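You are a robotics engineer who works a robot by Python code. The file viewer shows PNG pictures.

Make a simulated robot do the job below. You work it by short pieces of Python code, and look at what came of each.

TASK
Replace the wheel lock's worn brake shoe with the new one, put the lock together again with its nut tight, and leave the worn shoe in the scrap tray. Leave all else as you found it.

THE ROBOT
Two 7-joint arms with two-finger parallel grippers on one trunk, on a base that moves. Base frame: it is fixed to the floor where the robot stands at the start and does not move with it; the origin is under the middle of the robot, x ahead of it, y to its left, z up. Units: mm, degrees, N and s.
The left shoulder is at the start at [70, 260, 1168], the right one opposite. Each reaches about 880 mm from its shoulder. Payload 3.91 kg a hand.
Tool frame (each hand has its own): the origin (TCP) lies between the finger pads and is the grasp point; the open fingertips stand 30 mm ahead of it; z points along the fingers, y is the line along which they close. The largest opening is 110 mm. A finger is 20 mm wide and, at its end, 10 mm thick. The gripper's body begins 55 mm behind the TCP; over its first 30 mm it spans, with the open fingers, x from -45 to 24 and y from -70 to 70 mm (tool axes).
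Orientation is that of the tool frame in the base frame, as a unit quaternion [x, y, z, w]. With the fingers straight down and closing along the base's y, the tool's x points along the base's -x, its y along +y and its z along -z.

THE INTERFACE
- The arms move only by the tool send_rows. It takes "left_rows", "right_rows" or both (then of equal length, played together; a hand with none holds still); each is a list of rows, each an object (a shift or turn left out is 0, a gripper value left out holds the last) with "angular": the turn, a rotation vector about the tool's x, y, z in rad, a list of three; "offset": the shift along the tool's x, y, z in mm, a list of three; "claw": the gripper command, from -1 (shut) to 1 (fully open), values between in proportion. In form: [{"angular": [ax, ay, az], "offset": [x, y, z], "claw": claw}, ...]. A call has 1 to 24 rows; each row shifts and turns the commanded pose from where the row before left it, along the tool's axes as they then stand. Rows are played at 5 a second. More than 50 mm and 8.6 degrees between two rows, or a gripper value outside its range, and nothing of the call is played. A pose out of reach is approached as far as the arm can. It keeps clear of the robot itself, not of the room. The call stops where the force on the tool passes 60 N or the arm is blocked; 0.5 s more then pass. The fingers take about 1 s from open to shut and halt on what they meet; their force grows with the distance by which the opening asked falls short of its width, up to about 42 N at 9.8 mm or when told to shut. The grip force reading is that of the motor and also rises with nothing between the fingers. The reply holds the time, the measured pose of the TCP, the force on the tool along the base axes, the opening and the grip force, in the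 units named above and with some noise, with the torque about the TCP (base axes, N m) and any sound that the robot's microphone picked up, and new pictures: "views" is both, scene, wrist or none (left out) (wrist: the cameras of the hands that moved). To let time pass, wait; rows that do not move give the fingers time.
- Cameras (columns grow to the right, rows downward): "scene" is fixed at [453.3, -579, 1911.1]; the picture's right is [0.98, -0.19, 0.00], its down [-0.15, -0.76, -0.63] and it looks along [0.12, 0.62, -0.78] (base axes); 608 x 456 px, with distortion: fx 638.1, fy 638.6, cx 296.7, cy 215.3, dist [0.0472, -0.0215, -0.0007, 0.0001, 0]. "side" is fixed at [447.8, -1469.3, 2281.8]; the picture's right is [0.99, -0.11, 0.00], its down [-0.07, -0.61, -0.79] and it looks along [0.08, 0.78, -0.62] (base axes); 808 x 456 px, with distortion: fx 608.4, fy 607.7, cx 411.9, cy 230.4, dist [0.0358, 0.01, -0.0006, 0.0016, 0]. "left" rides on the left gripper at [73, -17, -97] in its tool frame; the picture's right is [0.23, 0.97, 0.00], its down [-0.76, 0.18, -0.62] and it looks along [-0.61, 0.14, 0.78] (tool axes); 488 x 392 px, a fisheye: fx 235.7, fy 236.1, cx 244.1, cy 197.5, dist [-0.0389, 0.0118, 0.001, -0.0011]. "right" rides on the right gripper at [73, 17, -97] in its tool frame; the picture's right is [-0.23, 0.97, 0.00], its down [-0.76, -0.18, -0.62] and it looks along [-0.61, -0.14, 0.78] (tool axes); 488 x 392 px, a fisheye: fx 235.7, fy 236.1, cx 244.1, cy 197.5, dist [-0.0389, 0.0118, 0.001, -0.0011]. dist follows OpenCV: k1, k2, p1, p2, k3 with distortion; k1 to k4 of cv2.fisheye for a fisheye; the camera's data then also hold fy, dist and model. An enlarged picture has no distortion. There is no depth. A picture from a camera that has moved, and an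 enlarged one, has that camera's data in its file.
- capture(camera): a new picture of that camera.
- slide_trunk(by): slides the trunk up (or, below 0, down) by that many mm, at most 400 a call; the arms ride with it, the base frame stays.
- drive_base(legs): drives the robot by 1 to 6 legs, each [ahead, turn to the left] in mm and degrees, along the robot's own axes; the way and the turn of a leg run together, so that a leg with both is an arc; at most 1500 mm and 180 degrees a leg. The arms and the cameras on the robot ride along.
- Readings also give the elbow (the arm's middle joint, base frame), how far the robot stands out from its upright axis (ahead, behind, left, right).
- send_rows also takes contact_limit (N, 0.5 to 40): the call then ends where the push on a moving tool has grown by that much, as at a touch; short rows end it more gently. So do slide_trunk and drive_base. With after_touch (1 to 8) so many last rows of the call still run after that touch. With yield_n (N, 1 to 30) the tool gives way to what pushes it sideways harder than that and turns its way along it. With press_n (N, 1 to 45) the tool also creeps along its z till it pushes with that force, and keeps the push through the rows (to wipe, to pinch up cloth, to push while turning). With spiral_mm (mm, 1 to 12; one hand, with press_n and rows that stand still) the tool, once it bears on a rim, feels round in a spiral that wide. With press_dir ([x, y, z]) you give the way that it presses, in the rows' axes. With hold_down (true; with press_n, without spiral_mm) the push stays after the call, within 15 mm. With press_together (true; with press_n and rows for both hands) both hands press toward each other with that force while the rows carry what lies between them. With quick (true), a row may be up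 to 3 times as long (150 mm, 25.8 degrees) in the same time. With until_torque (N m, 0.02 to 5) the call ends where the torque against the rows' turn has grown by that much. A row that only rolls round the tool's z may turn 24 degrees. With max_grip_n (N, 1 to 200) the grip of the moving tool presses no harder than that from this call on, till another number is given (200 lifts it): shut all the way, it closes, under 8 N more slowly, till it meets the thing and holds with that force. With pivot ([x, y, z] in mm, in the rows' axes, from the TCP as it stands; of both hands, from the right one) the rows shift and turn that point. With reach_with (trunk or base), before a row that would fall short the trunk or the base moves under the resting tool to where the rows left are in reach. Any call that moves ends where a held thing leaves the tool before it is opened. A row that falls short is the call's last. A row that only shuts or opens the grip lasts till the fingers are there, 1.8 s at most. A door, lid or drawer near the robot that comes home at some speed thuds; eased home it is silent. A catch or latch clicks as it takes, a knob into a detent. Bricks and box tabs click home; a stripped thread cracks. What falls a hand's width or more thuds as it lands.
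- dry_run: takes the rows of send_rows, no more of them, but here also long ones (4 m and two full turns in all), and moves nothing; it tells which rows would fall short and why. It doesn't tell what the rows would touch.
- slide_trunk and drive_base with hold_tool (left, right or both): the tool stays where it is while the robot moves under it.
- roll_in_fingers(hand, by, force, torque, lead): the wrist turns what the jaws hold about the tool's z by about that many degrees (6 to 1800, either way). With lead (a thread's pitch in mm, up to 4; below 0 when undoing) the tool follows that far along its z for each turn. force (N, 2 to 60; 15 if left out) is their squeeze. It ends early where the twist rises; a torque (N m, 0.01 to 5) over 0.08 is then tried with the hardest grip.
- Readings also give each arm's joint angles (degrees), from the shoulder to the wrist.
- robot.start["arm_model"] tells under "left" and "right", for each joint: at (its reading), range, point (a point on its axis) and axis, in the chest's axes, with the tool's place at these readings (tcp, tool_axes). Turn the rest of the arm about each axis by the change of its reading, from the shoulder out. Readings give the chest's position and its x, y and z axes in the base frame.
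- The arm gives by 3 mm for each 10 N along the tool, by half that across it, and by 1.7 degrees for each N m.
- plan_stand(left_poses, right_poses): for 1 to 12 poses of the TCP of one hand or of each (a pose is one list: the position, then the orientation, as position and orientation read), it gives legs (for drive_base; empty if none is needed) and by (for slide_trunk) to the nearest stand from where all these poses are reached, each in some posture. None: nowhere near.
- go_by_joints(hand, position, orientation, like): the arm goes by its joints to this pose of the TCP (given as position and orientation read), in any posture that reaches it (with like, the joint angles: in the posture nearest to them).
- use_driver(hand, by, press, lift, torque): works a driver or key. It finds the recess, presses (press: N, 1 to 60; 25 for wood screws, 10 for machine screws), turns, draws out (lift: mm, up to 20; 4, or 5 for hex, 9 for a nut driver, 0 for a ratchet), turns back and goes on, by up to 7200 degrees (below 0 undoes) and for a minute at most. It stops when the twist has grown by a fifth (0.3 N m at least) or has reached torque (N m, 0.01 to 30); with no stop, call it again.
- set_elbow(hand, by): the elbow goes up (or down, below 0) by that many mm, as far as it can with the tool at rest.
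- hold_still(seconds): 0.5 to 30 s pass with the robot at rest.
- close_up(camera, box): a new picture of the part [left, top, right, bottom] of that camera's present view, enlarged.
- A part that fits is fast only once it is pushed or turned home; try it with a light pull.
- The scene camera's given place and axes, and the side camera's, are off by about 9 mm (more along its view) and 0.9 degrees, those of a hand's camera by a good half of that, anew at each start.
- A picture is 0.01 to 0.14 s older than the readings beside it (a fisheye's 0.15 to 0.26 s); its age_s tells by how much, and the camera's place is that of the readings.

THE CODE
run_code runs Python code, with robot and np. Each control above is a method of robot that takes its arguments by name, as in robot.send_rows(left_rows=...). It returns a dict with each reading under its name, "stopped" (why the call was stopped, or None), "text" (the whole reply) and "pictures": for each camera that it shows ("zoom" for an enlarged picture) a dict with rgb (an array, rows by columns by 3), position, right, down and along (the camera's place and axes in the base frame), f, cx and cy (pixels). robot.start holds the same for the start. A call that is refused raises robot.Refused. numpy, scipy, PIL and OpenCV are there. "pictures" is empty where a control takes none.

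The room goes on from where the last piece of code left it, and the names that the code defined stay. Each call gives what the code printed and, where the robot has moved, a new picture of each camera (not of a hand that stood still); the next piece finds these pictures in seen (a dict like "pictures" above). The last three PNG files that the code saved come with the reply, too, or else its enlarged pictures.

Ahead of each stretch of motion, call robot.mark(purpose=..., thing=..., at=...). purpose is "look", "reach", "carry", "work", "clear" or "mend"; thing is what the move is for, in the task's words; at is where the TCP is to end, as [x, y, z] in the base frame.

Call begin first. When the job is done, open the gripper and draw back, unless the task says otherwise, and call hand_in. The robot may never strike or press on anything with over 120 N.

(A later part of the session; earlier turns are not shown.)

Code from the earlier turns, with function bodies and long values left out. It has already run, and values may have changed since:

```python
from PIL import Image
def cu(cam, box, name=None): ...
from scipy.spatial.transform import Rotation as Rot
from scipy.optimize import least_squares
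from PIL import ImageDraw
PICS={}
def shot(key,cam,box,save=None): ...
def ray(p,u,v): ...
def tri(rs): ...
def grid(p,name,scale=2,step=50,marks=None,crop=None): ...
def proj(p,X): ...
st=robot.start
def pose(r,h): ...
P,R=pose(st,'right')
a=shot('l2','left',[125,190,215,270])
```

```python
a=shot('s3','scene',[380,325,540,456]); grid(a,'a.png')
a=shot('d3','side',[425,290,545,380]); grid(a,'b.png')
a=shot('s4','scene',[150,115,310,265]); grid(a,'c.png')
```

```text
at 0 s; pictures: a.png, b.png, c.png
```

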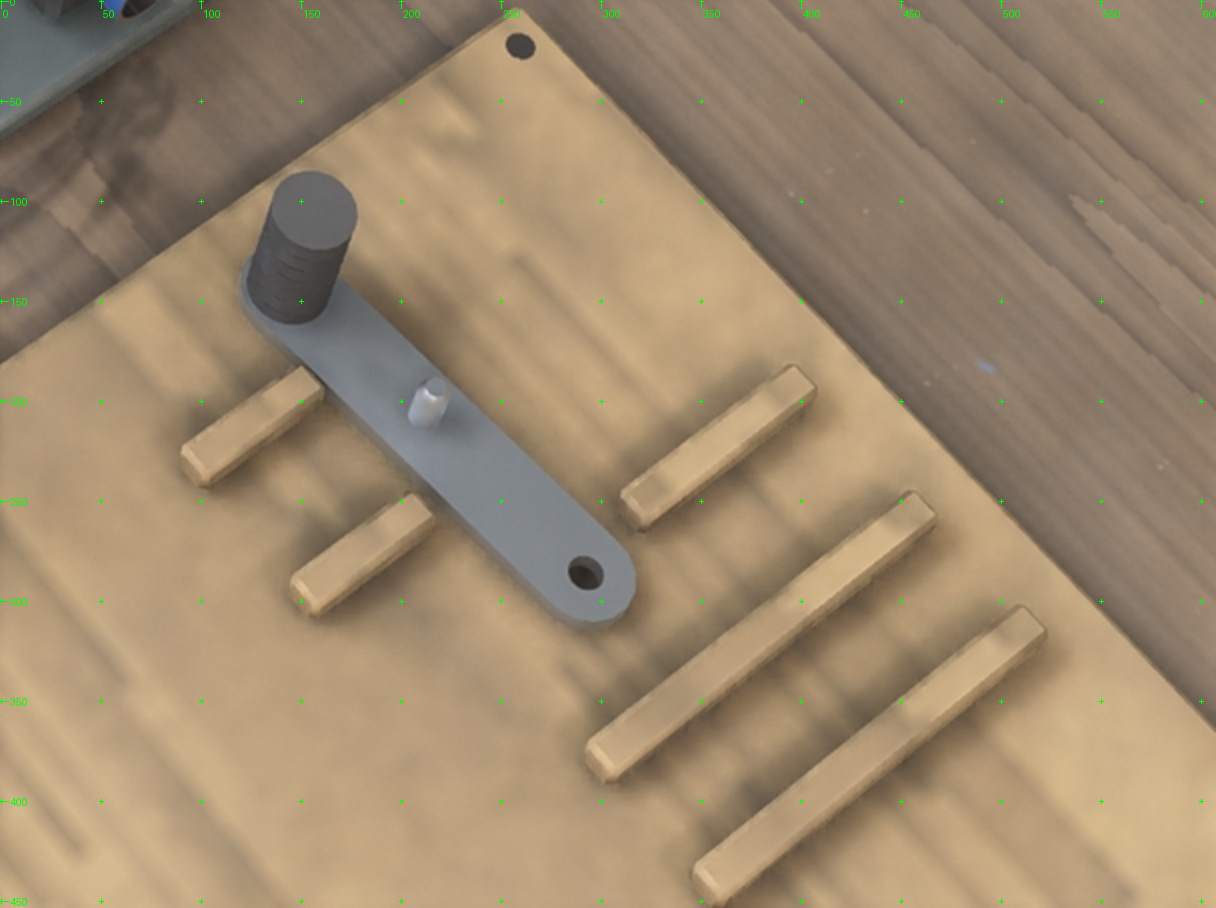

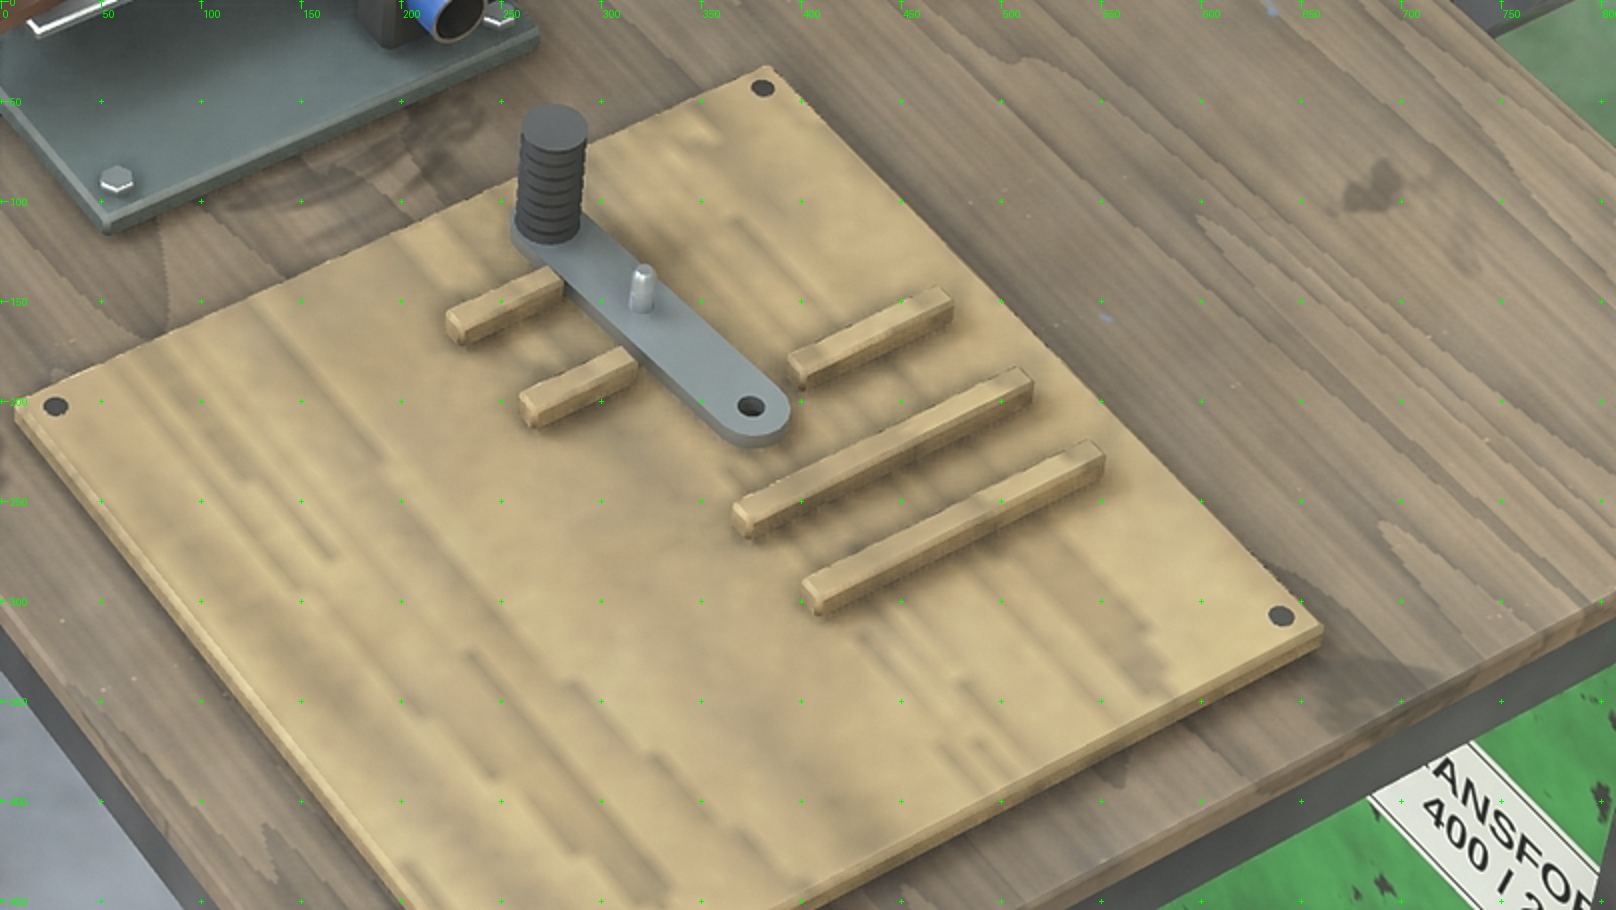

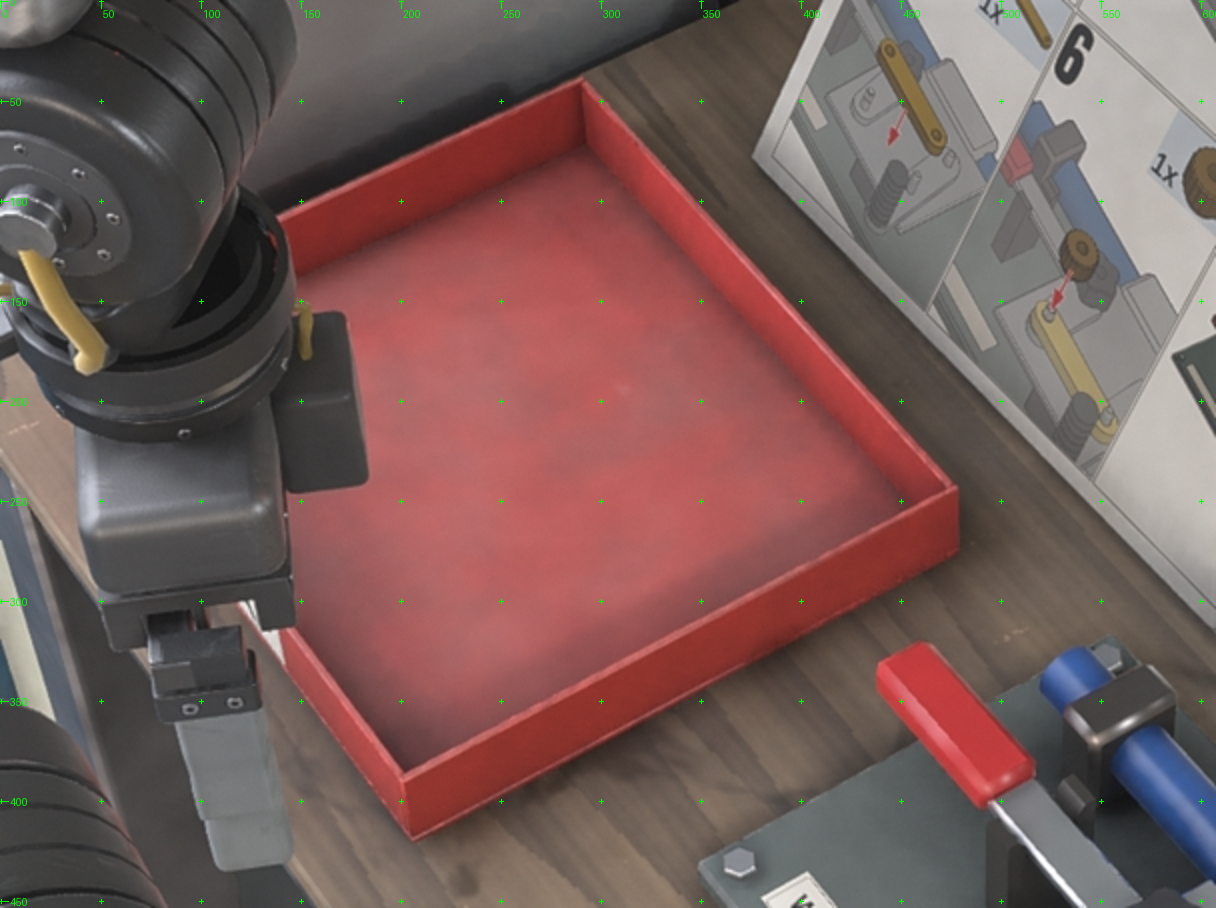

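```python
a=shot('s5','scene',[235,310,395,430]); grid(a,'a.png')
a=shot('d4','side',[330,135,500,280]); grid(a,'b.png')
a=shot('r3','right',[160,150,340,260]); grid(a,'c.png')
```

```text
at 0 s; pictures: a.png, b.png, c.png
```

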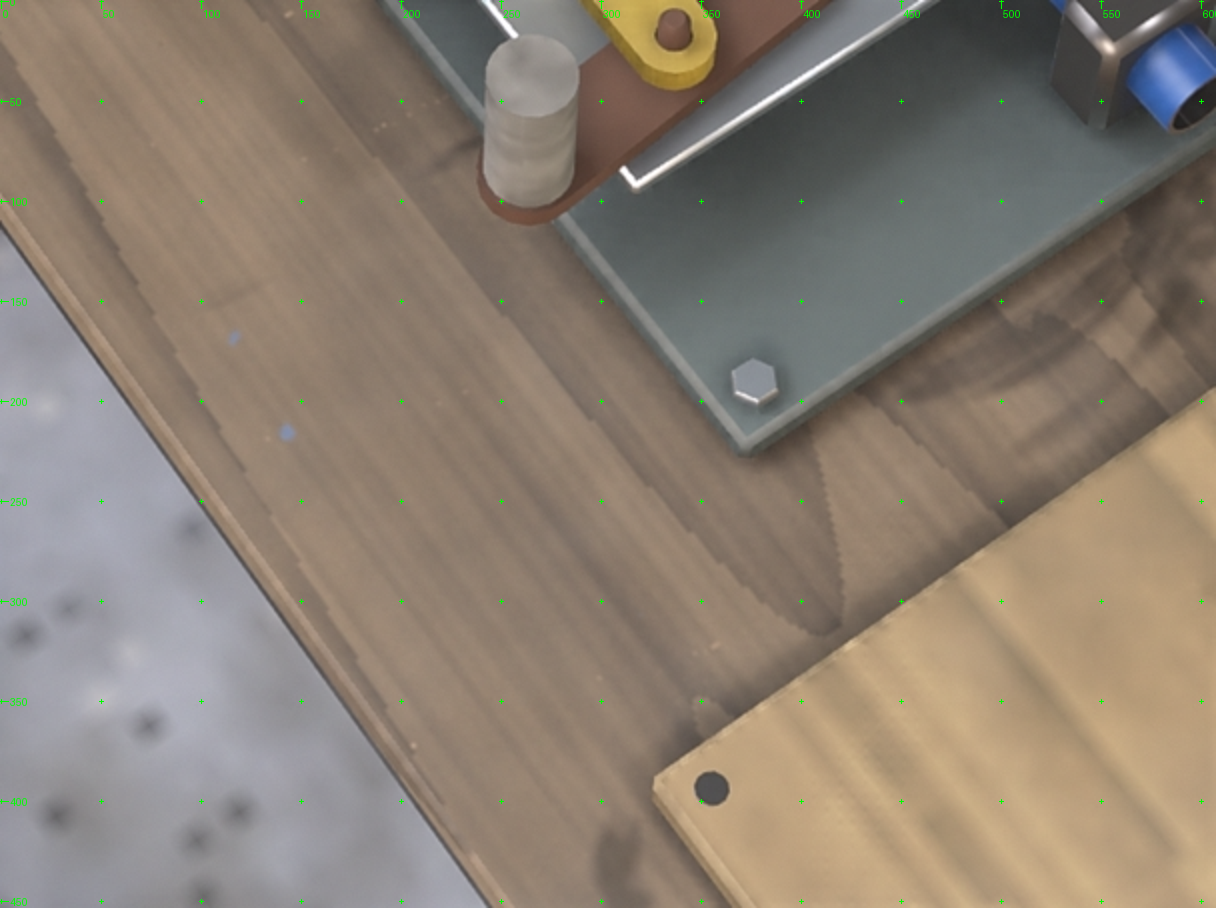

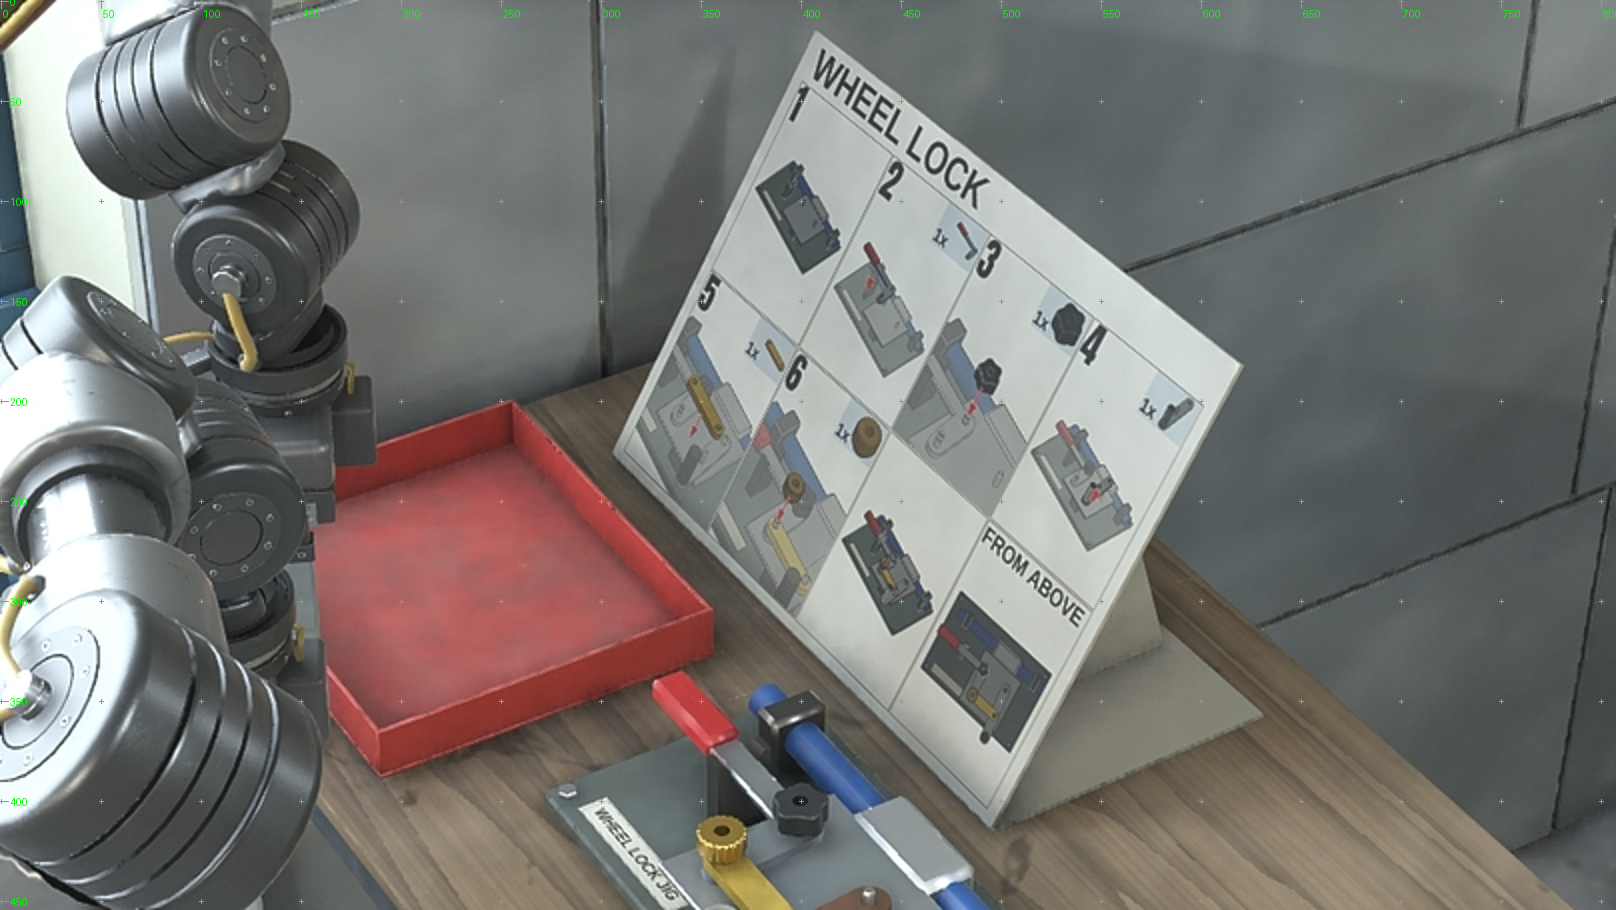

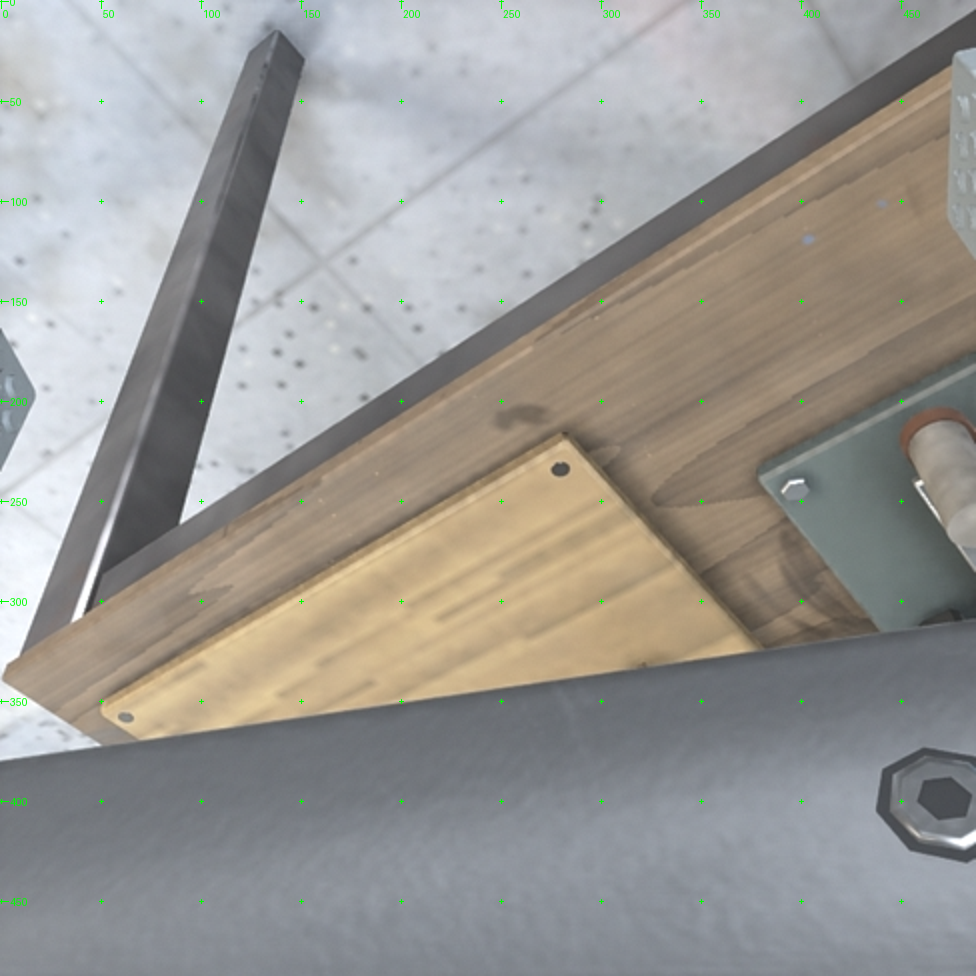

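```python
OBS=[]  # (pic key, point name, u, v, sigma)
def add(key,d,s=2,sig=0.7,off=(0,0)):
    for n,uv in d.items():
        sg=uv[2] if len(uv)>2 else sig
        OBS[:]=[o for o in OBS if not(o[0]==key and o[1]==n)]
        OBS.append((key,n,uv[0]/s-0.5+off[0],uv[1]/s-0.5+off[1],sg))
add('s2',dict(N=(318,261),K=(549,112),P0=(798,432),P1=(567,586),S=(364,668),PC1=(115,329,1.5),PC2=(513,822,1.5),PC3=(1038,487,1.5),LB3=(138,446),H0=(795,455,1.5),H1=(566,611,1.5)))
add('d2',dict(N=(651,368),K=(794,314),P0=(918,478),P1=(775,529),S=(649,527),B1=(372,292),B2=(825,823),B3=(1255,637),D1=(1551,723),NS=(1317,767),LB1=(393,328),LB2=(442,309),LB3=(553,516),U1=(445,855),U2=(407,793),PC1=(538,431,1.5),PC2=(737,658,1.5),PC3=(1058,522,1.5),H0=(918,492,1.5),H1=(775,546,1.5)))
add('l2',dict(N=(576,452),P1=(224,470),LB3=(712,107),LB4=(744,179),PC1=(695,207,2)))
add('lfA',dict(D2=(68,549),U1=(464,355)))
add('rfB',dict(B1=(742,375),P0=(238,895),S=(142,818,1.5),U2=(38,481),LB1=(684,397),LB2=(694,438)))
add('s3',dict(D1=(520,46),NS=(314,210),NP=(436,387),NH=(586,572),U3=(987,367),RA1=(205,462,2),RA2=(305,385,2),RB1=(315,590,2),RB2=(415,511,2),RC1=(645,503,2),RC2=(795,385,2),RD1=(610,755,2),RD2=(914,511,2),RE1=(719,878,2),RE2=(1023,627,2)))
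add('d3',dict(D1=(763,88),D2=(56,406),D4=(1281,615),NS=(555,127),NP=(645,270),NH=(751,406),B2=(117,177),U3=(1106,317),RA1=(463,314,2),RA2=(548,279,2),RB1=(537,396,2),RB2=(622,358,2),RC1=(806,358,2),RC2=(937,298,2),RD1=(751,507,2),RD2=(1017,379,2),RE1=(821,583,2),RE2=(1088,453,2)))
add('s4',dict(B1=(739,860),T1=(405,778,1.5),T2=(957,487,1.5),T3=(583,78,1.5),G1=(753,156,1.5),LB2=(807,872)))
add('s5',dict(B2=(754,380),D2=(712,788),U1=(287,432),U2=(234,338)))
add('d4',dict(T1=(379,733),T2=(713,607),T3=(512,401),G1=(613,452),G2=(816,31),G3=(1243,365),G4=(995,826,1.5)))
add('r3',dict(D2=(560,469),D3=(126,717),B2=(795,490),U1=(808,239),U2=(882,203)))
shot('s6','scene',[250,15,460,265]); add('s6',dict(G2=(220,11),G3=(482,219),G4=(336,450,1.5)),s=1,off=(.5,.5),sig=1)
shot('l3','left',[270,90,450,250]); add('l3',dict(T1=(40,222),T2=(53,394),T3=(279,362),T4=(370,159)),s=1,off=(.5,.5),sig=2)
add('l1',dict(B1=(405,134),LB1=(383,134),LB2=(388,156),B4=(441,288)),s=1,off=(.5,.5),sig=1)
# pad corners, tool frame
PAD=[('lfA',+1,-1,358.5,126),('lfA',-1,-1,360.5,217),('lfB',1,1,133.5,69.5),('lfB',-1,1,92,145),
     ('rfA',1,-1,352,74.5),('rfA',-1,-1,398,159),('rfB',1,1,56,159),('rfB',-1,1,52.5,248)]
# points on the pads' long edges
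EDG=[('lfA',1,-1,139,417),('lfA',-1,-1,224.5,437),('lfB',1,1,298,399),('lfB',-1,1,184,393),
     ('rfA',1,-1,126,422),('rfA',-1,-1,283,402),('rfB',1,1,294,424),('rfB',-1,1,184,436)]
for k in PICS: PICS[k].setdefault('stop',0)
def nomcam(h):
    s=-1 if h=='left' else 1
    ca,sa=0.97361,0.22825; th=np.arcsin(0.6232)
    rad=np.array([ca,s*sa,0]); z=np.array([0,0,1.])
    along=-np.sin(th)*rad+np.cos(th)*z; down=-np.cos(th)*rad-np.sin(th)*z; right=np.cross(down,along)
    return 75*rad-96.7*z, np.c_[right,down,along]
def camR(p):
    M=np.c_[p['right'],p['down'],p['along']]; U,_,V=np.linalg.svd(M); return U@V
def tool_from_pic(p,h=None):
    t,Rc=nomcam(h or p['cam']); R=camR(p)@Rc.T; return p['position']-R@t,R
print(tool_from_pic(PICS['l1']),tool_from_pic(PICS['r1']))
CAMS=['scene','side','left','right']
SAMEZ=[['B1','B2','B3','B4'],['D1','D2','D3','D4'],['U1','U2','U3'],['LB1','LB2','LB3','LB4'],['T1','T2','T3','T4'],['PC1','PC2','PC3'],['G2','G3'],['RA1','RA2','RB1','RB2','RC1','RC2','RD1','RD2','RE1','RE2']]
SAMEXY=[('P0','H0'),('P1','H1')]
PTS={}; COR={c:np.zeros(6) for c in CAMS}; STP={}; KNOWN=[]; TOOLPTS=[]
def truecam(p,cor=None,stp=None):
    cor=(cor or COR)[p['cam']]; R=camR(p)
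    pos=p['position']+R@cor[:3]; R=R@Rot.from_rotvec(cor[3:]).as_matrix()
    e=(stp if stp is not None else STP).get((p['cam'],p.get('stop')))
    if e is not None: pos=pos+e[:3]; R=Rot.from_rotvec(e[3:]).as_matrix()@R
    return pos,R
def cproj(p,X,cam=None):
    pos,R=cam or truecam(p); c=(np.atleast_2d(X)-pos)@R
    return np.c_[p['cx']+p['f']*c[:,0]/c[:,2],p['cy']+p['f']*c[:,1]/c[:,2]]
def cray(p,u,v):
    pos,R=truecam(p); d=R@np.array([(u-p['cx'])/p['f'],(v-p['cy'])/p['f'],1]); return pos,d/np.linalg.norm(d)
def atz(p,u,v,z):
    o,d=cray(p,u,v); return o+d*(z-o[2])/d[2]
def toolcam(h,cor=None):
    t,Rc=nomcam(h); c=(cor or COR)[h]; return t+Rc@c[:3],Rc@Rot.from_rotvec(c[3:]).as_matrix()
GEO=np.array([10,55.5,30.])
def BA(verbose=True):
    global GEO
    names=sorted({o[1] for o in OBS}); stops=sorted({(PICS[o[0]]['cam'],PICS[o[0]]['stop']) for o in OBS if PICS[o[0]]['cam'] in('left','right')})
    for n in names:
        if n not in PTS:
            o=[o for o in OBS if o[1]==n][0]; PTS[n]=atz(PICS[o[0]],o[2],o[3],890)
    x0=np.r_[np.concatenate([COR[c] for c in CAMS]),GEO,np.concatenate([STP.get(s,np.zeros(6)) for s in stops]),np.concatenate([PTS[n] for n in names])]
    def unpack(x):
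        cor={c:x[6*i:6*i+6] for i,c in enumerate(CAMS)}; g=x[24:27]; k=27
        stp={s:x[k+6*i:k+6*i+6] for i,s in enumerate(stops)}; k+=6*len(stops)
        return cor,g,stp,{n:x[k+3*i:k+3*i+3] for i,n in enumerate(names)}
    keys=sorted({o[0] for o in OBS}); by={k:[o for o in OBS if o[0]==k] for k in keys}
    uv={k:np.array([o[2:4] for o in by[k]]) for k in keys}; sg={k:np.array([[o[4]] for o in by[k]]) for k in keys}
    def res(x):
        cor,g,stp,pts=unpack(x); r=[]
        for k in keys:
            p=PICS[k]; r.append(((cproj(p,[pts[o[1]] for o in by[k]],truecam(p,cor,stp))-uv[k])/sg[k]).ravel())
        tc={h:toolcam(h,cor) for h in('left','right')}
        for e in PAD:
            k,sx,sy,u,v=e[:5]; w=e[5] if len(e)>5 else 110
            p=PICS[k]; r.append((cproj(p,[sx*g[0],sy*(g[1]-55+w/2),g[2]],tc[p['cam']])[0]-(u,v))/1.0)
        for e in EDG:
            k,sx,sy,u,v=e[:5]; w=e[5] if len(e)>5 else 110
            p=PICS[k]; a,b=cproj(p,[[sx*g[0],sy*(g[1]-55+w/2),30],[sx*g[0],sy*(g[1]-55+w/2),-30]],tc[p['cam']]); d=(b-a)/np.linalg.norm(b-a)
            r.append([(d[0]*(v-a[1])-d[1]*(u-a[0]))/2.0])
        for c in CAMS:
            f=1 if c in('scene','side') else .6
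            r.append(cor[c]/(f*np.array([7,7,12,.012,.012,.012])))
        r.append((g-[10,55.3,30])/[.5,.5,.5])
        for s in stops: r.append(stp[s]/np.array([.3,.3,.3,.001,.001,.001]))
        for G in SAMEZ:
            z=np.array([pts[n][2] for n in G if n in pts]); r.append((z-z.mean())/.2)
        for a,b in SAMEXY:
            if a in pts and b in pts: r.append((pts[a]-pts[b])[:2]/.3)
        for n,X,s in KNOWN: r.append((pts[n]-X)/s)
        return np.concatenate(r)
    sol=least_squares(res,x0,x_scale='jac',loss='soft_l1',f_scale=2,max_nfev=25)
    cor,g,stp,pts=unpack(sol.x); COR.update(cor);STP.update(stp);PTS.update(pts);GEO=g
    sd=unpack(np.sqrt(np.diag(np.linalg.pinv(sol.jac.T@sol.jac))))
    if verbose:
        for c in CAMS: print(c,cor[c][:3].round(1),np.degrees(cor[c][3:]).round(2),'sd',sd[0][c][:3].round(1),np.degrees(sd[0][c][3:]).round(2))
        print('geo',g.round(2),'cost',sol.cost,len(sol.fun))
        for n in names: print(n,pts[n].round(1),sd[3][n].round(1))
        i=0
        for k in keys:
            for o in by[k]:
                e=sol.fun[i:i+2];i+=2
                if np.abs(e).max()>2.2: print('res',k,o[1],(e*o[4]).round(1))
        print('pad',sol.fun[i:i+2*len(PAD)+len(EDG)].round(1))
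        for s in stops: print(s,stp[s][:3].round(2),np.degrees(stp[s][3:]).round(2))
np.set_printoptions(suppress=True,linewidth=160)
import time;t=time.time();BA();print(time.time()-t)
```

```text
(array([ 371.1883925 ,  106.32650976, 1082.07652669]), array([[-1.00000718e+00,  9.15983068e-05, -3.56254540e-04],
       [ 9.15455521e-05,  1.00000723e+00,  1.48093921e-04],
       [ 3.56270682e-04,  1.48062371e-04, -9.99999926e-01]])) (array([ 347.54035475, -168.82700607, 1136.32141478]), array([[-1.00000647e+00,  6.26172632e-05,  1.24306137e-03],
       [ 6.77159302e-05,  9.99998831e-01,  4.10205373e-03],
       [-1.24280305e-03,  4.10216445e-03, -9.99990814e-01]]))
scene [-0.8 -2.1  8.2] [ 0.1  -0.05  0.02] sd [4.4 4.7 5.3] [0.24 0.21 0.24]
side [ 1.5 -1.8 24.3] [0.01 0.07 0.69] sd [ 5.5  5.4 10.6] [0.16 0.16 0.23]
left [  4.2  -0.2 -10.4] [-0.38 -0.13 -0.1 ] sd [0.5 2.1 3.1] [0.19 0.19 0.09]
right [-0.5  5.3  5.2] [-0.56  0.49 -0.32] sd [0.5 2.1 3. ] [0.17 0.18 0.08]
geo [10.   56.59 25.27] cost 942.7618251762278 321
B1 [501.6 150.3 886.3] [2.3 1.5 4.6]
B2 [611.1 -88.5 886. ] [2.7 1.  4.6]
B3 [743.1 -31.2 886.3] [3.4 1.7 4.6]
B4 [629.1 209.7 886.3] [3.5 2.2 4.6]
D1 [821.5 -71.3 882.2] [3.9 2.2 4.5]
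D2 [ 582.  -176.4  881.9] [2.5 1.5 4.5]
D3 [ 687.  -399.8  882.2] [3.6 3.1 4.5]
D4 [ 926.5 -304.9  882.2] [4.6 2.8 4.5]
G1 [553.  484.8 873.5] [ 3.2 11.6 10. ]
G2 [738.7 950.2 891.8] [ 55.1 458.3 263.1]
G3 [954.8 494.1 891.8] [ 96.3 371.3 263.1]
G4 [732.6 104.1 875.8] [3.9 5.9 8. ]
H0 [652.8  13.3 908.8] [3.  2.1 5.4]
H1 [605.9 -19.6 926.7] [2.6 1.  4.4]
K [627.2  91.1 905. ] [ 4.8 14.8 22.7]
LB1 [507.  137.2 883.4] [2.3 1.4 4.6]
LB2 [522.1 144.6 883.5] [2.4 1.4 4.6]
LB3 [547.   50.4 883.2] [2.4 1.  4.6]
LB4 [561.6  57.8 883.5] [2.6 1.  4.6]
N [577.   42.6 942.7] [2.5 1.  4.3]
NH [ 790.  -207.5  884.9] [3.7 2.  4.7]
NP [ 765.6 -161.8  899.1] [3.5 1.8 4.7]
NS [ 746.8 -109.9  910.4] [ 4.2 11.  12. ]
P0 [652.8  13.1 915.9] [3.  2.1 5.3]
P1 [605.8 -19.7 934.2] [2.6 1.  4.3]
PC1 [546.5  65.6 896.9] [2.5 3.2 6.4]
PC2 [593.4 -39.  896.8] [2.7 2.7 6.4]
PC3 [693.5   6.4 896.8] [3.3 3.  6.4]
RA1 [ 708.3 -165.6  889.9] [3.3 1.9 4.6]
RA2 [ 737.4 -152.   889.9] [3.4 2.  4.6]
RB1 [ 724.7 -201.2  889.9] [3.4 2.  4.6]
RB2 [ 753.6 -187.5  889.9] [3.5 2.  4.6]
RC1 [ 808.5 -195.5  889.9] [3.8 2.2 4.6]
RC2 [ 854.2 -174.3  889.9] [4.1 2.3 4.6]
RD1 [ 779.6 -251.8  889.9] [3.7 2.2 4.6]
RD2 [ 870.4 -209.9  889.9] [4.2 2.4 4.6]
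RE1 [ 794.1 -283.1  889.9] [3.8 2.3 4.6]
RE2 [ 884.4 -241.6  889.9] [4.3 2.5 4.6]
S [572.5 -19.1 918.9] [ 3.6 12.4 22.5]
T1 [399.9 204.  891.9] [2.1 3.8 5.6]
T2 [597.6 294.3 891.9] [3.  4.2 5.6]
T3 [494.1 520.2 891.8] [3.  5.8 5.6]
T4 [300.6 410.6 891.8] [2.2 5.5 5.6]
U1 [505.1 -74.8 874.2] [2.2 0.9 4.6]
U2 [496.5 -50.1 874.5] [2.2 0.8 4.6]
U3 [ 908.6 -173.   874.5] [4.5 2.3 4.6]
res d2 K [ 4.4 14. ]
res d2 P0 [2.5 2.8]
res d2 S [ 4.  24.5]
res d2 LB3 [-2.  -2.4]
res d2 U1 [-1.9 -2.9]
res d2 U2 [-1.5 -2.1]
res d2 PC1 [1.6 5.5]
res d2 PC2 [1.2 8.5]
res d2 PC3 [3.5 7. ]
res d2 H0 [2.3 4.7]
res d3 D2 [-0.6 -3.6]
res d3 U3 [ 0.2 -3.6]
res d4 G2 [1.1 2.1]
res d4 G3 [1.2 3. ]
res l2 N [2.2 1.1]
res l2 LB3 [-0.9  1.6]
res l2 PC1 [ 43.2 -17.9]
res l3 T1 [21.  -1.9]
res l3 T2 [12.9 -5.8]
res l3 T3 [13.8 -1.9]
res lfA D2 [-4.4 -1.4]
res lfA U1 [-7.9 -0.5]
res r3 D2 [-2.1  0.8]
res r3 B2 [-3.5  1.9]
res rfB B1 [1.8 2.5]
res rfB P0 [ 2.9 -8. ]
res rfB S [ 14.9 -42.6]
res rfB LB1 [0.1 2.6]
res rfB LB2 [0.2 2.4]
res s2 N [0.2 2.8]
res s3 D1 [-0.1  4.3]
res s3 NS [ -6.1 -11.5]
res s3 U3 [-0.1  2.1]
res s4 B1 [1.6 5.6]
res s4 LB2 [0.8 4.3]
res s5 D2 [ 1.  -5.2]
res s6 G2 [-24.1 -19.8]
res s6 G3 [-56.4 -46.5]
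pad [ 0.3 -0.3  0.5 -1.7  0.2 -0.8  0.2  0.7 -1.6 -0.6 -0.6 -0.9  0.3  1.  -0.3  0.4  0.1  0.3 -1.7 -1.2  1.5  1.2  0.3 -1.3]
('left', 0) [0.14 0.29 2.11] [-0.2  -0.24  0.03]
('right', 0) [-0.2   0.11  0.71] [ 0.08 -0.02  0.08]
3.6031477451324463
at 0 s; pictures: 034_zoom.png, 035_zoom.png
```

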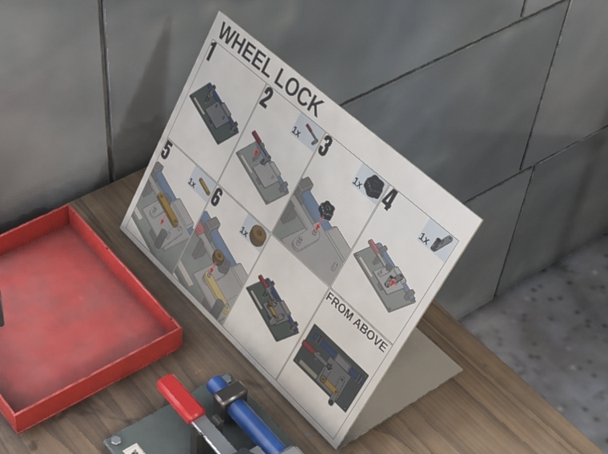

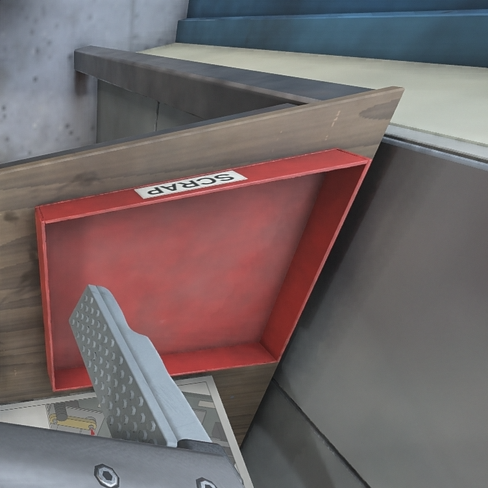

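```python
import functools, scipy.optimize as so
def least_squares(f,x0,**k):
    s=so.least_squares(f,x0,x_scale='jac',max_nfev=30)
    if k.get('loss'): s=so.least_squares(f,s.x,x_scale='jac',loss='soft_l1',f_scale=2,max_nfev=30)
    return s
for c in CAMS: COR[c]=np.zeros(6)
STP.clear(); GEO=np.array([10,55.5,30.])
for n in list(PTS):
    rs=[cray(PICS[o[0]],o[2],o[3]) for o in OBS if o[1]==n]
    if len({PICS[o[0]]['cam'] for o in OBS if o[1]==n})>1: PTS[n]=tri(rs)[0]
t=time.time();BA();print(time.time()-t)
```

```text
scene [ 0.4  3.9 16.1] [-0.17  0.21 -0.53] sd [3.6 3.5 3.4] [0.17 0.16 0.16]
side [-4.9  6.3  5.4] [-0.11  0.42  0.06] sd [4.7 4.6 7.3] [0.13 0.13 0.14]
left [ 3.5 -3.  -3.3] [-0.16  0.08 -0.03] sd [0.4 0.5 1.3] [0.15 0.14 0.08]
right [ 1.1  2.8 11.8] [-0.17 -0.15 -0.3 ] sd [0.3 0.5 1.2] [0.13 0.13 0.07]
geo [ 9.74 55.37 29.92] cost 22.532467836713916 321
B1 [508.4 154.1 863.5] [1.5 1.  2.2]
B2 [620.4 -88.8 863.5] [1.8 0.8 2.2]
B3 [754.7 -27.1 863.5] [2.3 1.2 2.2]
B4 [641.6 216.3 863.5] [2.4 1.6 2.2]
D1 [834.8 -67.7 859.5] [2.6 1.4 2.2]
D2 [ 590.7 -180.3  859.6] [1.7 0.9 2.2]
D3 [ 699.6 -415.   859.5] [2.7 2.2 2.2]
D4 [ 943.3 -303.1  859.5] [3.1 1.9 2.2]
G1 [558.8 479.2 859.2] [2.1 8.5 7.1]
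G2 [ 694.5  550.8 1111.7] [2.6 5.9 3.5]
G3 [ 878.4  174.2 1111.7] [3.1 4.2 3.5]
G4 [741.9 103.3 858.1] [3.  5.8 7. ]
H0 [659.1   5.7 899.9] [1.9 0.9 2.3]
H1 [613.8 -21.3 908.3] [1.7 0.8 2.2]
K [629.7  68.5 917.7] [1.8 1.4 2.5]
LB1 [514.  141.4 860. ] [1.5 1.  2.2]
LB2 [529.7 148.6 860. ] [1.5 1.  2.2]
LB3 [555.4  50.8 859.9] [1.6 0.7 2.2]
LB4 [571.8  58.4 860. ] [1.7 0.7 2.2]
N [584.6  42.  924. ] [1.6 0.6 1.9]
NH [ 802.2 -208.3  864.7] [2.5 1.5 2.5]
NP [ 776.7 -162.7  879.9] [2.4 1.4 2.5]
NS [ 753.6 -124.3  906.5] [2.3 1.3 2.3]
P0 [659.1   5.8 906.3] [1.9 0.8 2.1]
P1 [613.8 -21.3 915.5] [1.7 0.7 2. ]
PC1 [552.   54.  892.7] [1.6 0.8 2.2]
PC2 [599.8 -49.5 892.7] [1.7 0.9 2.2]
PC3 [699.3  -3.6 892.7] [2.1 1.1 2.2]
RA1 [ 719.1 -166.4  869. ] [2.3 1.6 2.4]
RA2 [ 748.6 -152.3  869. ] [2.4 1.6 2.4]
RB1 [ 736.  -202.1  869. ] [2.4 1.6 2.4]
RB2 [ 765.3 -188.   869. ] [2.5 1.6 2.4]
RC1 [ 821.1 -195.6  869. ] [2.7 1.7 2.4]
RC2 [ 867.5 -173.8  869. ] [2.9 1.8 2.4]
RD1 [ 792.  -252.8  869. ] [2.6 1.7 2.4]
RD2 [ 884.2 -209.7  869. ] [3.  1.8 2.4]
RE1 [ 806.9 -284.3  869. ] [2.7 1.7 2.4]
RE2 [ 898.7 -241.5  869. ] [3.  1.8 2.4]
S [575.3 -44.4 941.6] [1.6 0.8 2.1]
T1 [405.1 188.9 886.1] [1.3 1.9 2.7]
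T2 [602.7 281.1 886.1] [2.  2.3 2.7]
T3 [498.1 504.  886.1] [1.9 3.3 2.8]
T4 [300.  410.4 886.1] [1.7 3.6 2.8]
U1 [512.9 -75.8 849.6] [1.4 0.7 2.2]
U2 [504.4 -50.  849.6] [1.4 0.6 2.2]
U3 [ 924.6 -170.2  849.6] [3.  1.6 2.2]
pad [-0.   0.1 -0.1 -1.4 -0.  -0.4  0.2  0.9 -0.1  0.6  0.9 -0.2 -0.   0.2  0.4 -0.2  0.1  0.2 -0.4 -0.2 -0.9  0.   0.4 -1.1]
('left', 0) [0.07 0.07 0.08] [-0.01 -0.02  0.02]
('right', 0) [-0.06 -0.07 -0.05] [-0.03  0.02 -0.  ]
1.9611926078796387
at 0 s; pictures: none, as the robot has not moved
```

```python
a=shot('d5','side',[130,170,620,456]); grid(a,'a.png')
a=shot('l4','left',[250,10,440,140]); grid(a,'b.png')
def Rdown(yaw):  # tool -x points along yaw
    return Rot.from_euler('z',yaw,degrees=True).as_matrix()@np.diag([-1.,1,-1])
def ps(p,yaw): return [float(x) for x in list(p)+list(Rot.from_matrix(Rdown(yaw)).as_quat())]
r=robot.plan_stand(left_poses=[ps((585,42,941),25),ps((585,42,1000),25)],right_poses=[ps((599,10,931),-65),ps((611,-23,925),31),ps((775,-160,891),-60),ps((481,285,890),31),ps((815,-260,900),-65)])
print(r['text'])
```

```text
legs: None
by: None
at 0 s; pictures: scene, side, a.png, b.png
```

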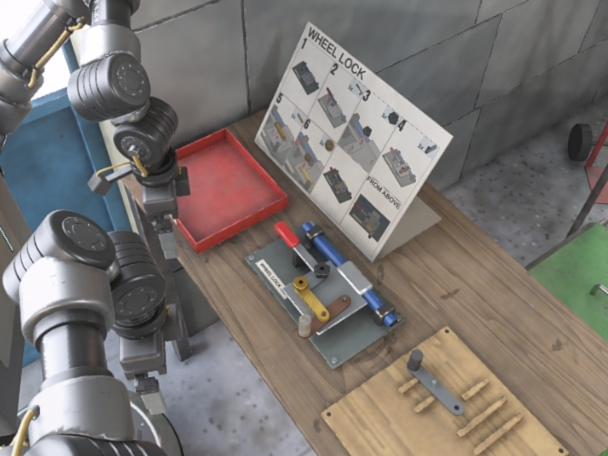

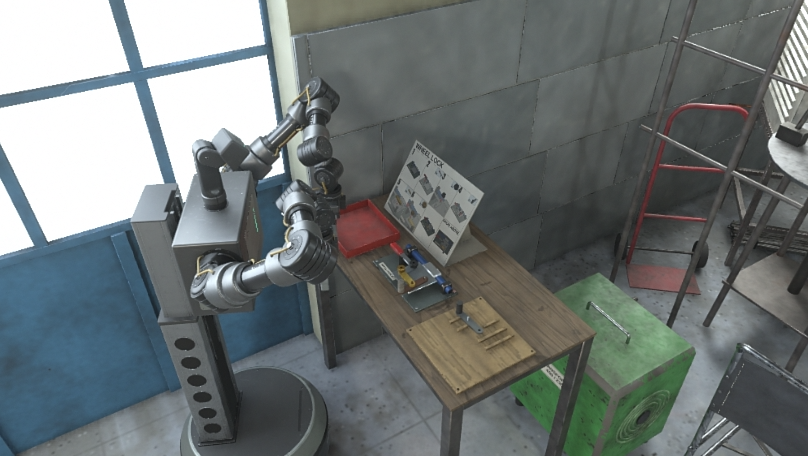

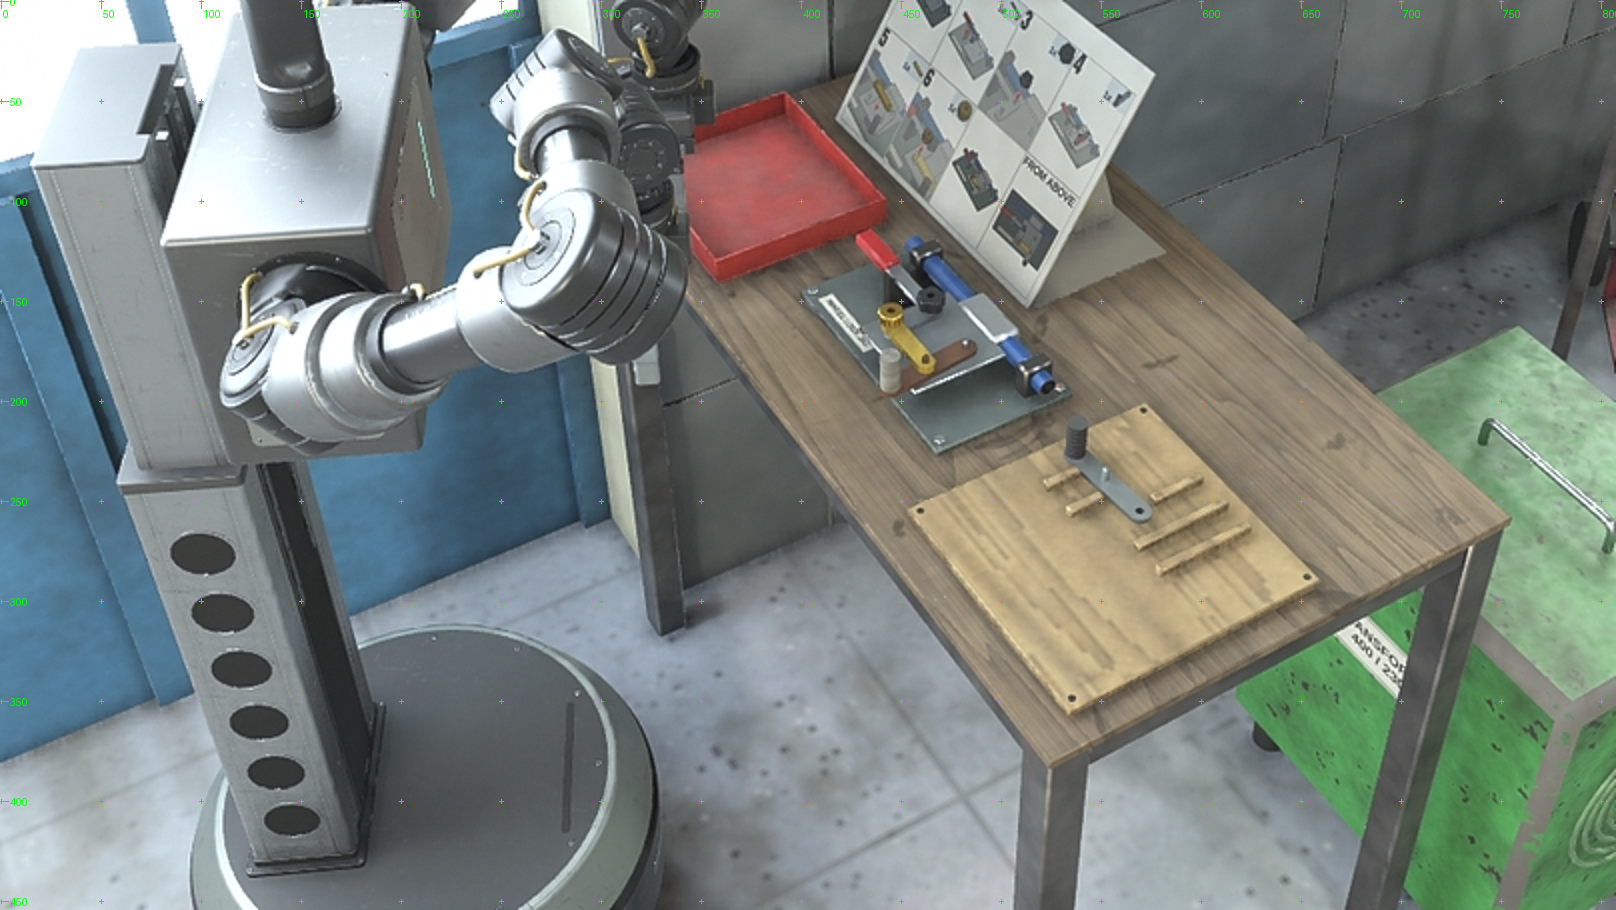

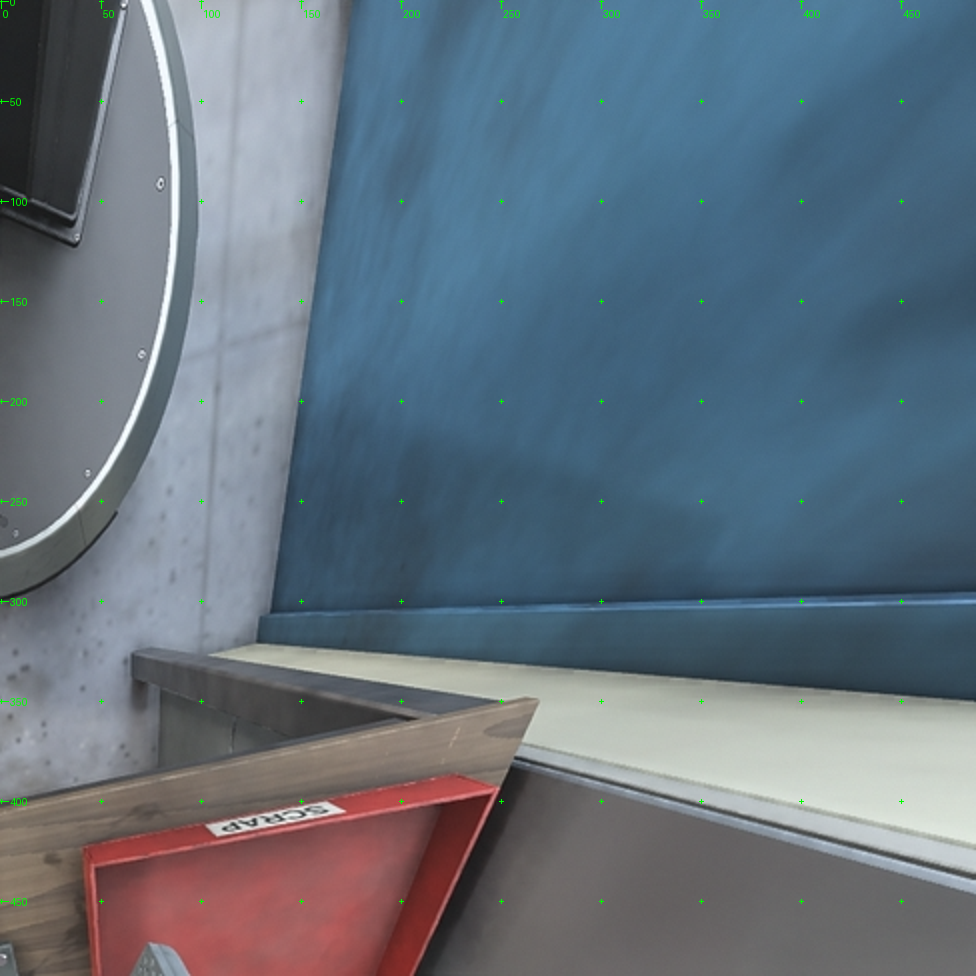

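```python
def at2(k,u,v,z): return atz(PICS[k],u/2-.5,v/2-.5,z).round(1)
for n,uv,z in [('door',(0,762),0),('door',(580,525),0),('doorc',(610,520),0),('wall',(690,590),0),('wall',(845,522),0),('wall',(1300,325),0),('wall',(1560,215),0),('legL',(660,635),0),('tabFR',(1052,766),850),('tabBR',(1508,520),850),('edge',(690,310),850)]:
    X=at2('d5',*uv,z); print(n,X, round(X[:2]@[-.4195,.9078]), round(X[:2]@[.9078,.4195]))
for n,uv,z in [('tabFL',(537,700),850),('doorc',(257,643),0),('door',(350,5),0),('wall',(160,760),0)]:
    X=at2('l4',*uv,z); print(n,X, round(X[:2]@[-.4195,.9078]), round(X[:2]@[.9078,.4195]))
AM=robot.start['arm_model']
def fk(h,q):
    m=AM[h]; R=np.eye(3); t=np.zeros(3); pts=[]
    for i in range(7):
        p=np.array(m['point'][i]); a=np.array(m['axis'][i]); a=a/np.linalg.norm(a)
        pts.append(R@p+t)
        Ri=Rot.from_rotvec(a*np.radians(q[i]-m['at'][i])).as_matrix()
        t=t+R@(p-Ri@p); R=R@Ri
    return R@np.array(m['tcp'])+t, R@np.array(m['tool_axes']).T, np.array(pts)
for h in('left','right'):
    q=np.array(AM[h]['at']); 
    for e in (2,10,20,40,60):
        q[3]=e; _,_,p=fk(h,q); print(h,e,np.linalg.norm(p[4]-p[1]).round(),np.linalg.norm(p[5]-p[4]).round())
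for L,Rr in [([ps((585,42,941),25)],[ps((599,10,931),-65),ps((611,-23,925),31),ps((775,-160,891),-60),ps((815,-260,900),-65)]),
  ([ps((585,42,941),25),ps((481,285,890),31),ps((611,-23,925),31)],[ps((599,10,931),-65),ps((611,-23,925),31),ps((775,-160,891),-60)]),
  ([ps((585,42,941),25)],[ps((599,10,931),-65),ps((611,-23,925),31),ps((775,-160,891),-60),ps((470,270,890),31)]),
  ([ps((585,42,941),25)],[ps((611,-23,925),31),ps((470,270,890),31)]),
  ]:
    print(robot.plan_stand(left_poses=L,right_poses=Rr)['text'])
```

```text
door [-631.9  283.2    0. ] 522 -455
door [150.2 633.    0. ] 512 402
doorc [196.4 638.3   0. ] 497 446
wall [317.7 483.9   0. ] 306 491
wall [560.1 593.9   0. ] 304 758
wall [1386.5  963.     0. ] 293 1663
wall [1951.6 1209.2    0. ] 279 2279
legL [272.4 403.5   0. ] 252 417
tabFR [ 671.1 -476.3  850. ] -714 409
tabBR [1161.2 -246.   850. ] -710 951
edge [371.9 151.5 850. ] -18 401
tabFL [253.6 426.8 850. ] 281 409
doorc [203.4 636.8   0. ] 493 452
door [-372.8  385.3    0. ] 506 -177
wall [451.4 543.4   0. ] 304 638
left 2 611.0 78.0
left 10 614.0 78.0
left 20 612.0 78.0
left 40 597.0 78.0
left 60 564.0 78.0
right 2 611.0 78.0
right 10 614.0 78.0
right 20 613.0 78.0
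right 40 597.0 78.0
right 60 564.0 78.0
legs: [[0.0, 18.4], [237.2, 0.0], [0.0, -18.4]]
by: 0.0
legs: [[0.0, -26.6], [167.7, 0.0], [0.0, 41.6]]
by: 0.0
legs: [[225.0, 0.0], [0.0, 30.0]]
by: 200.0
legs: [[225.0, 0.0], [0.0, 30.0]]
by: 200.0
at 0 s; pictures: scene, side
```

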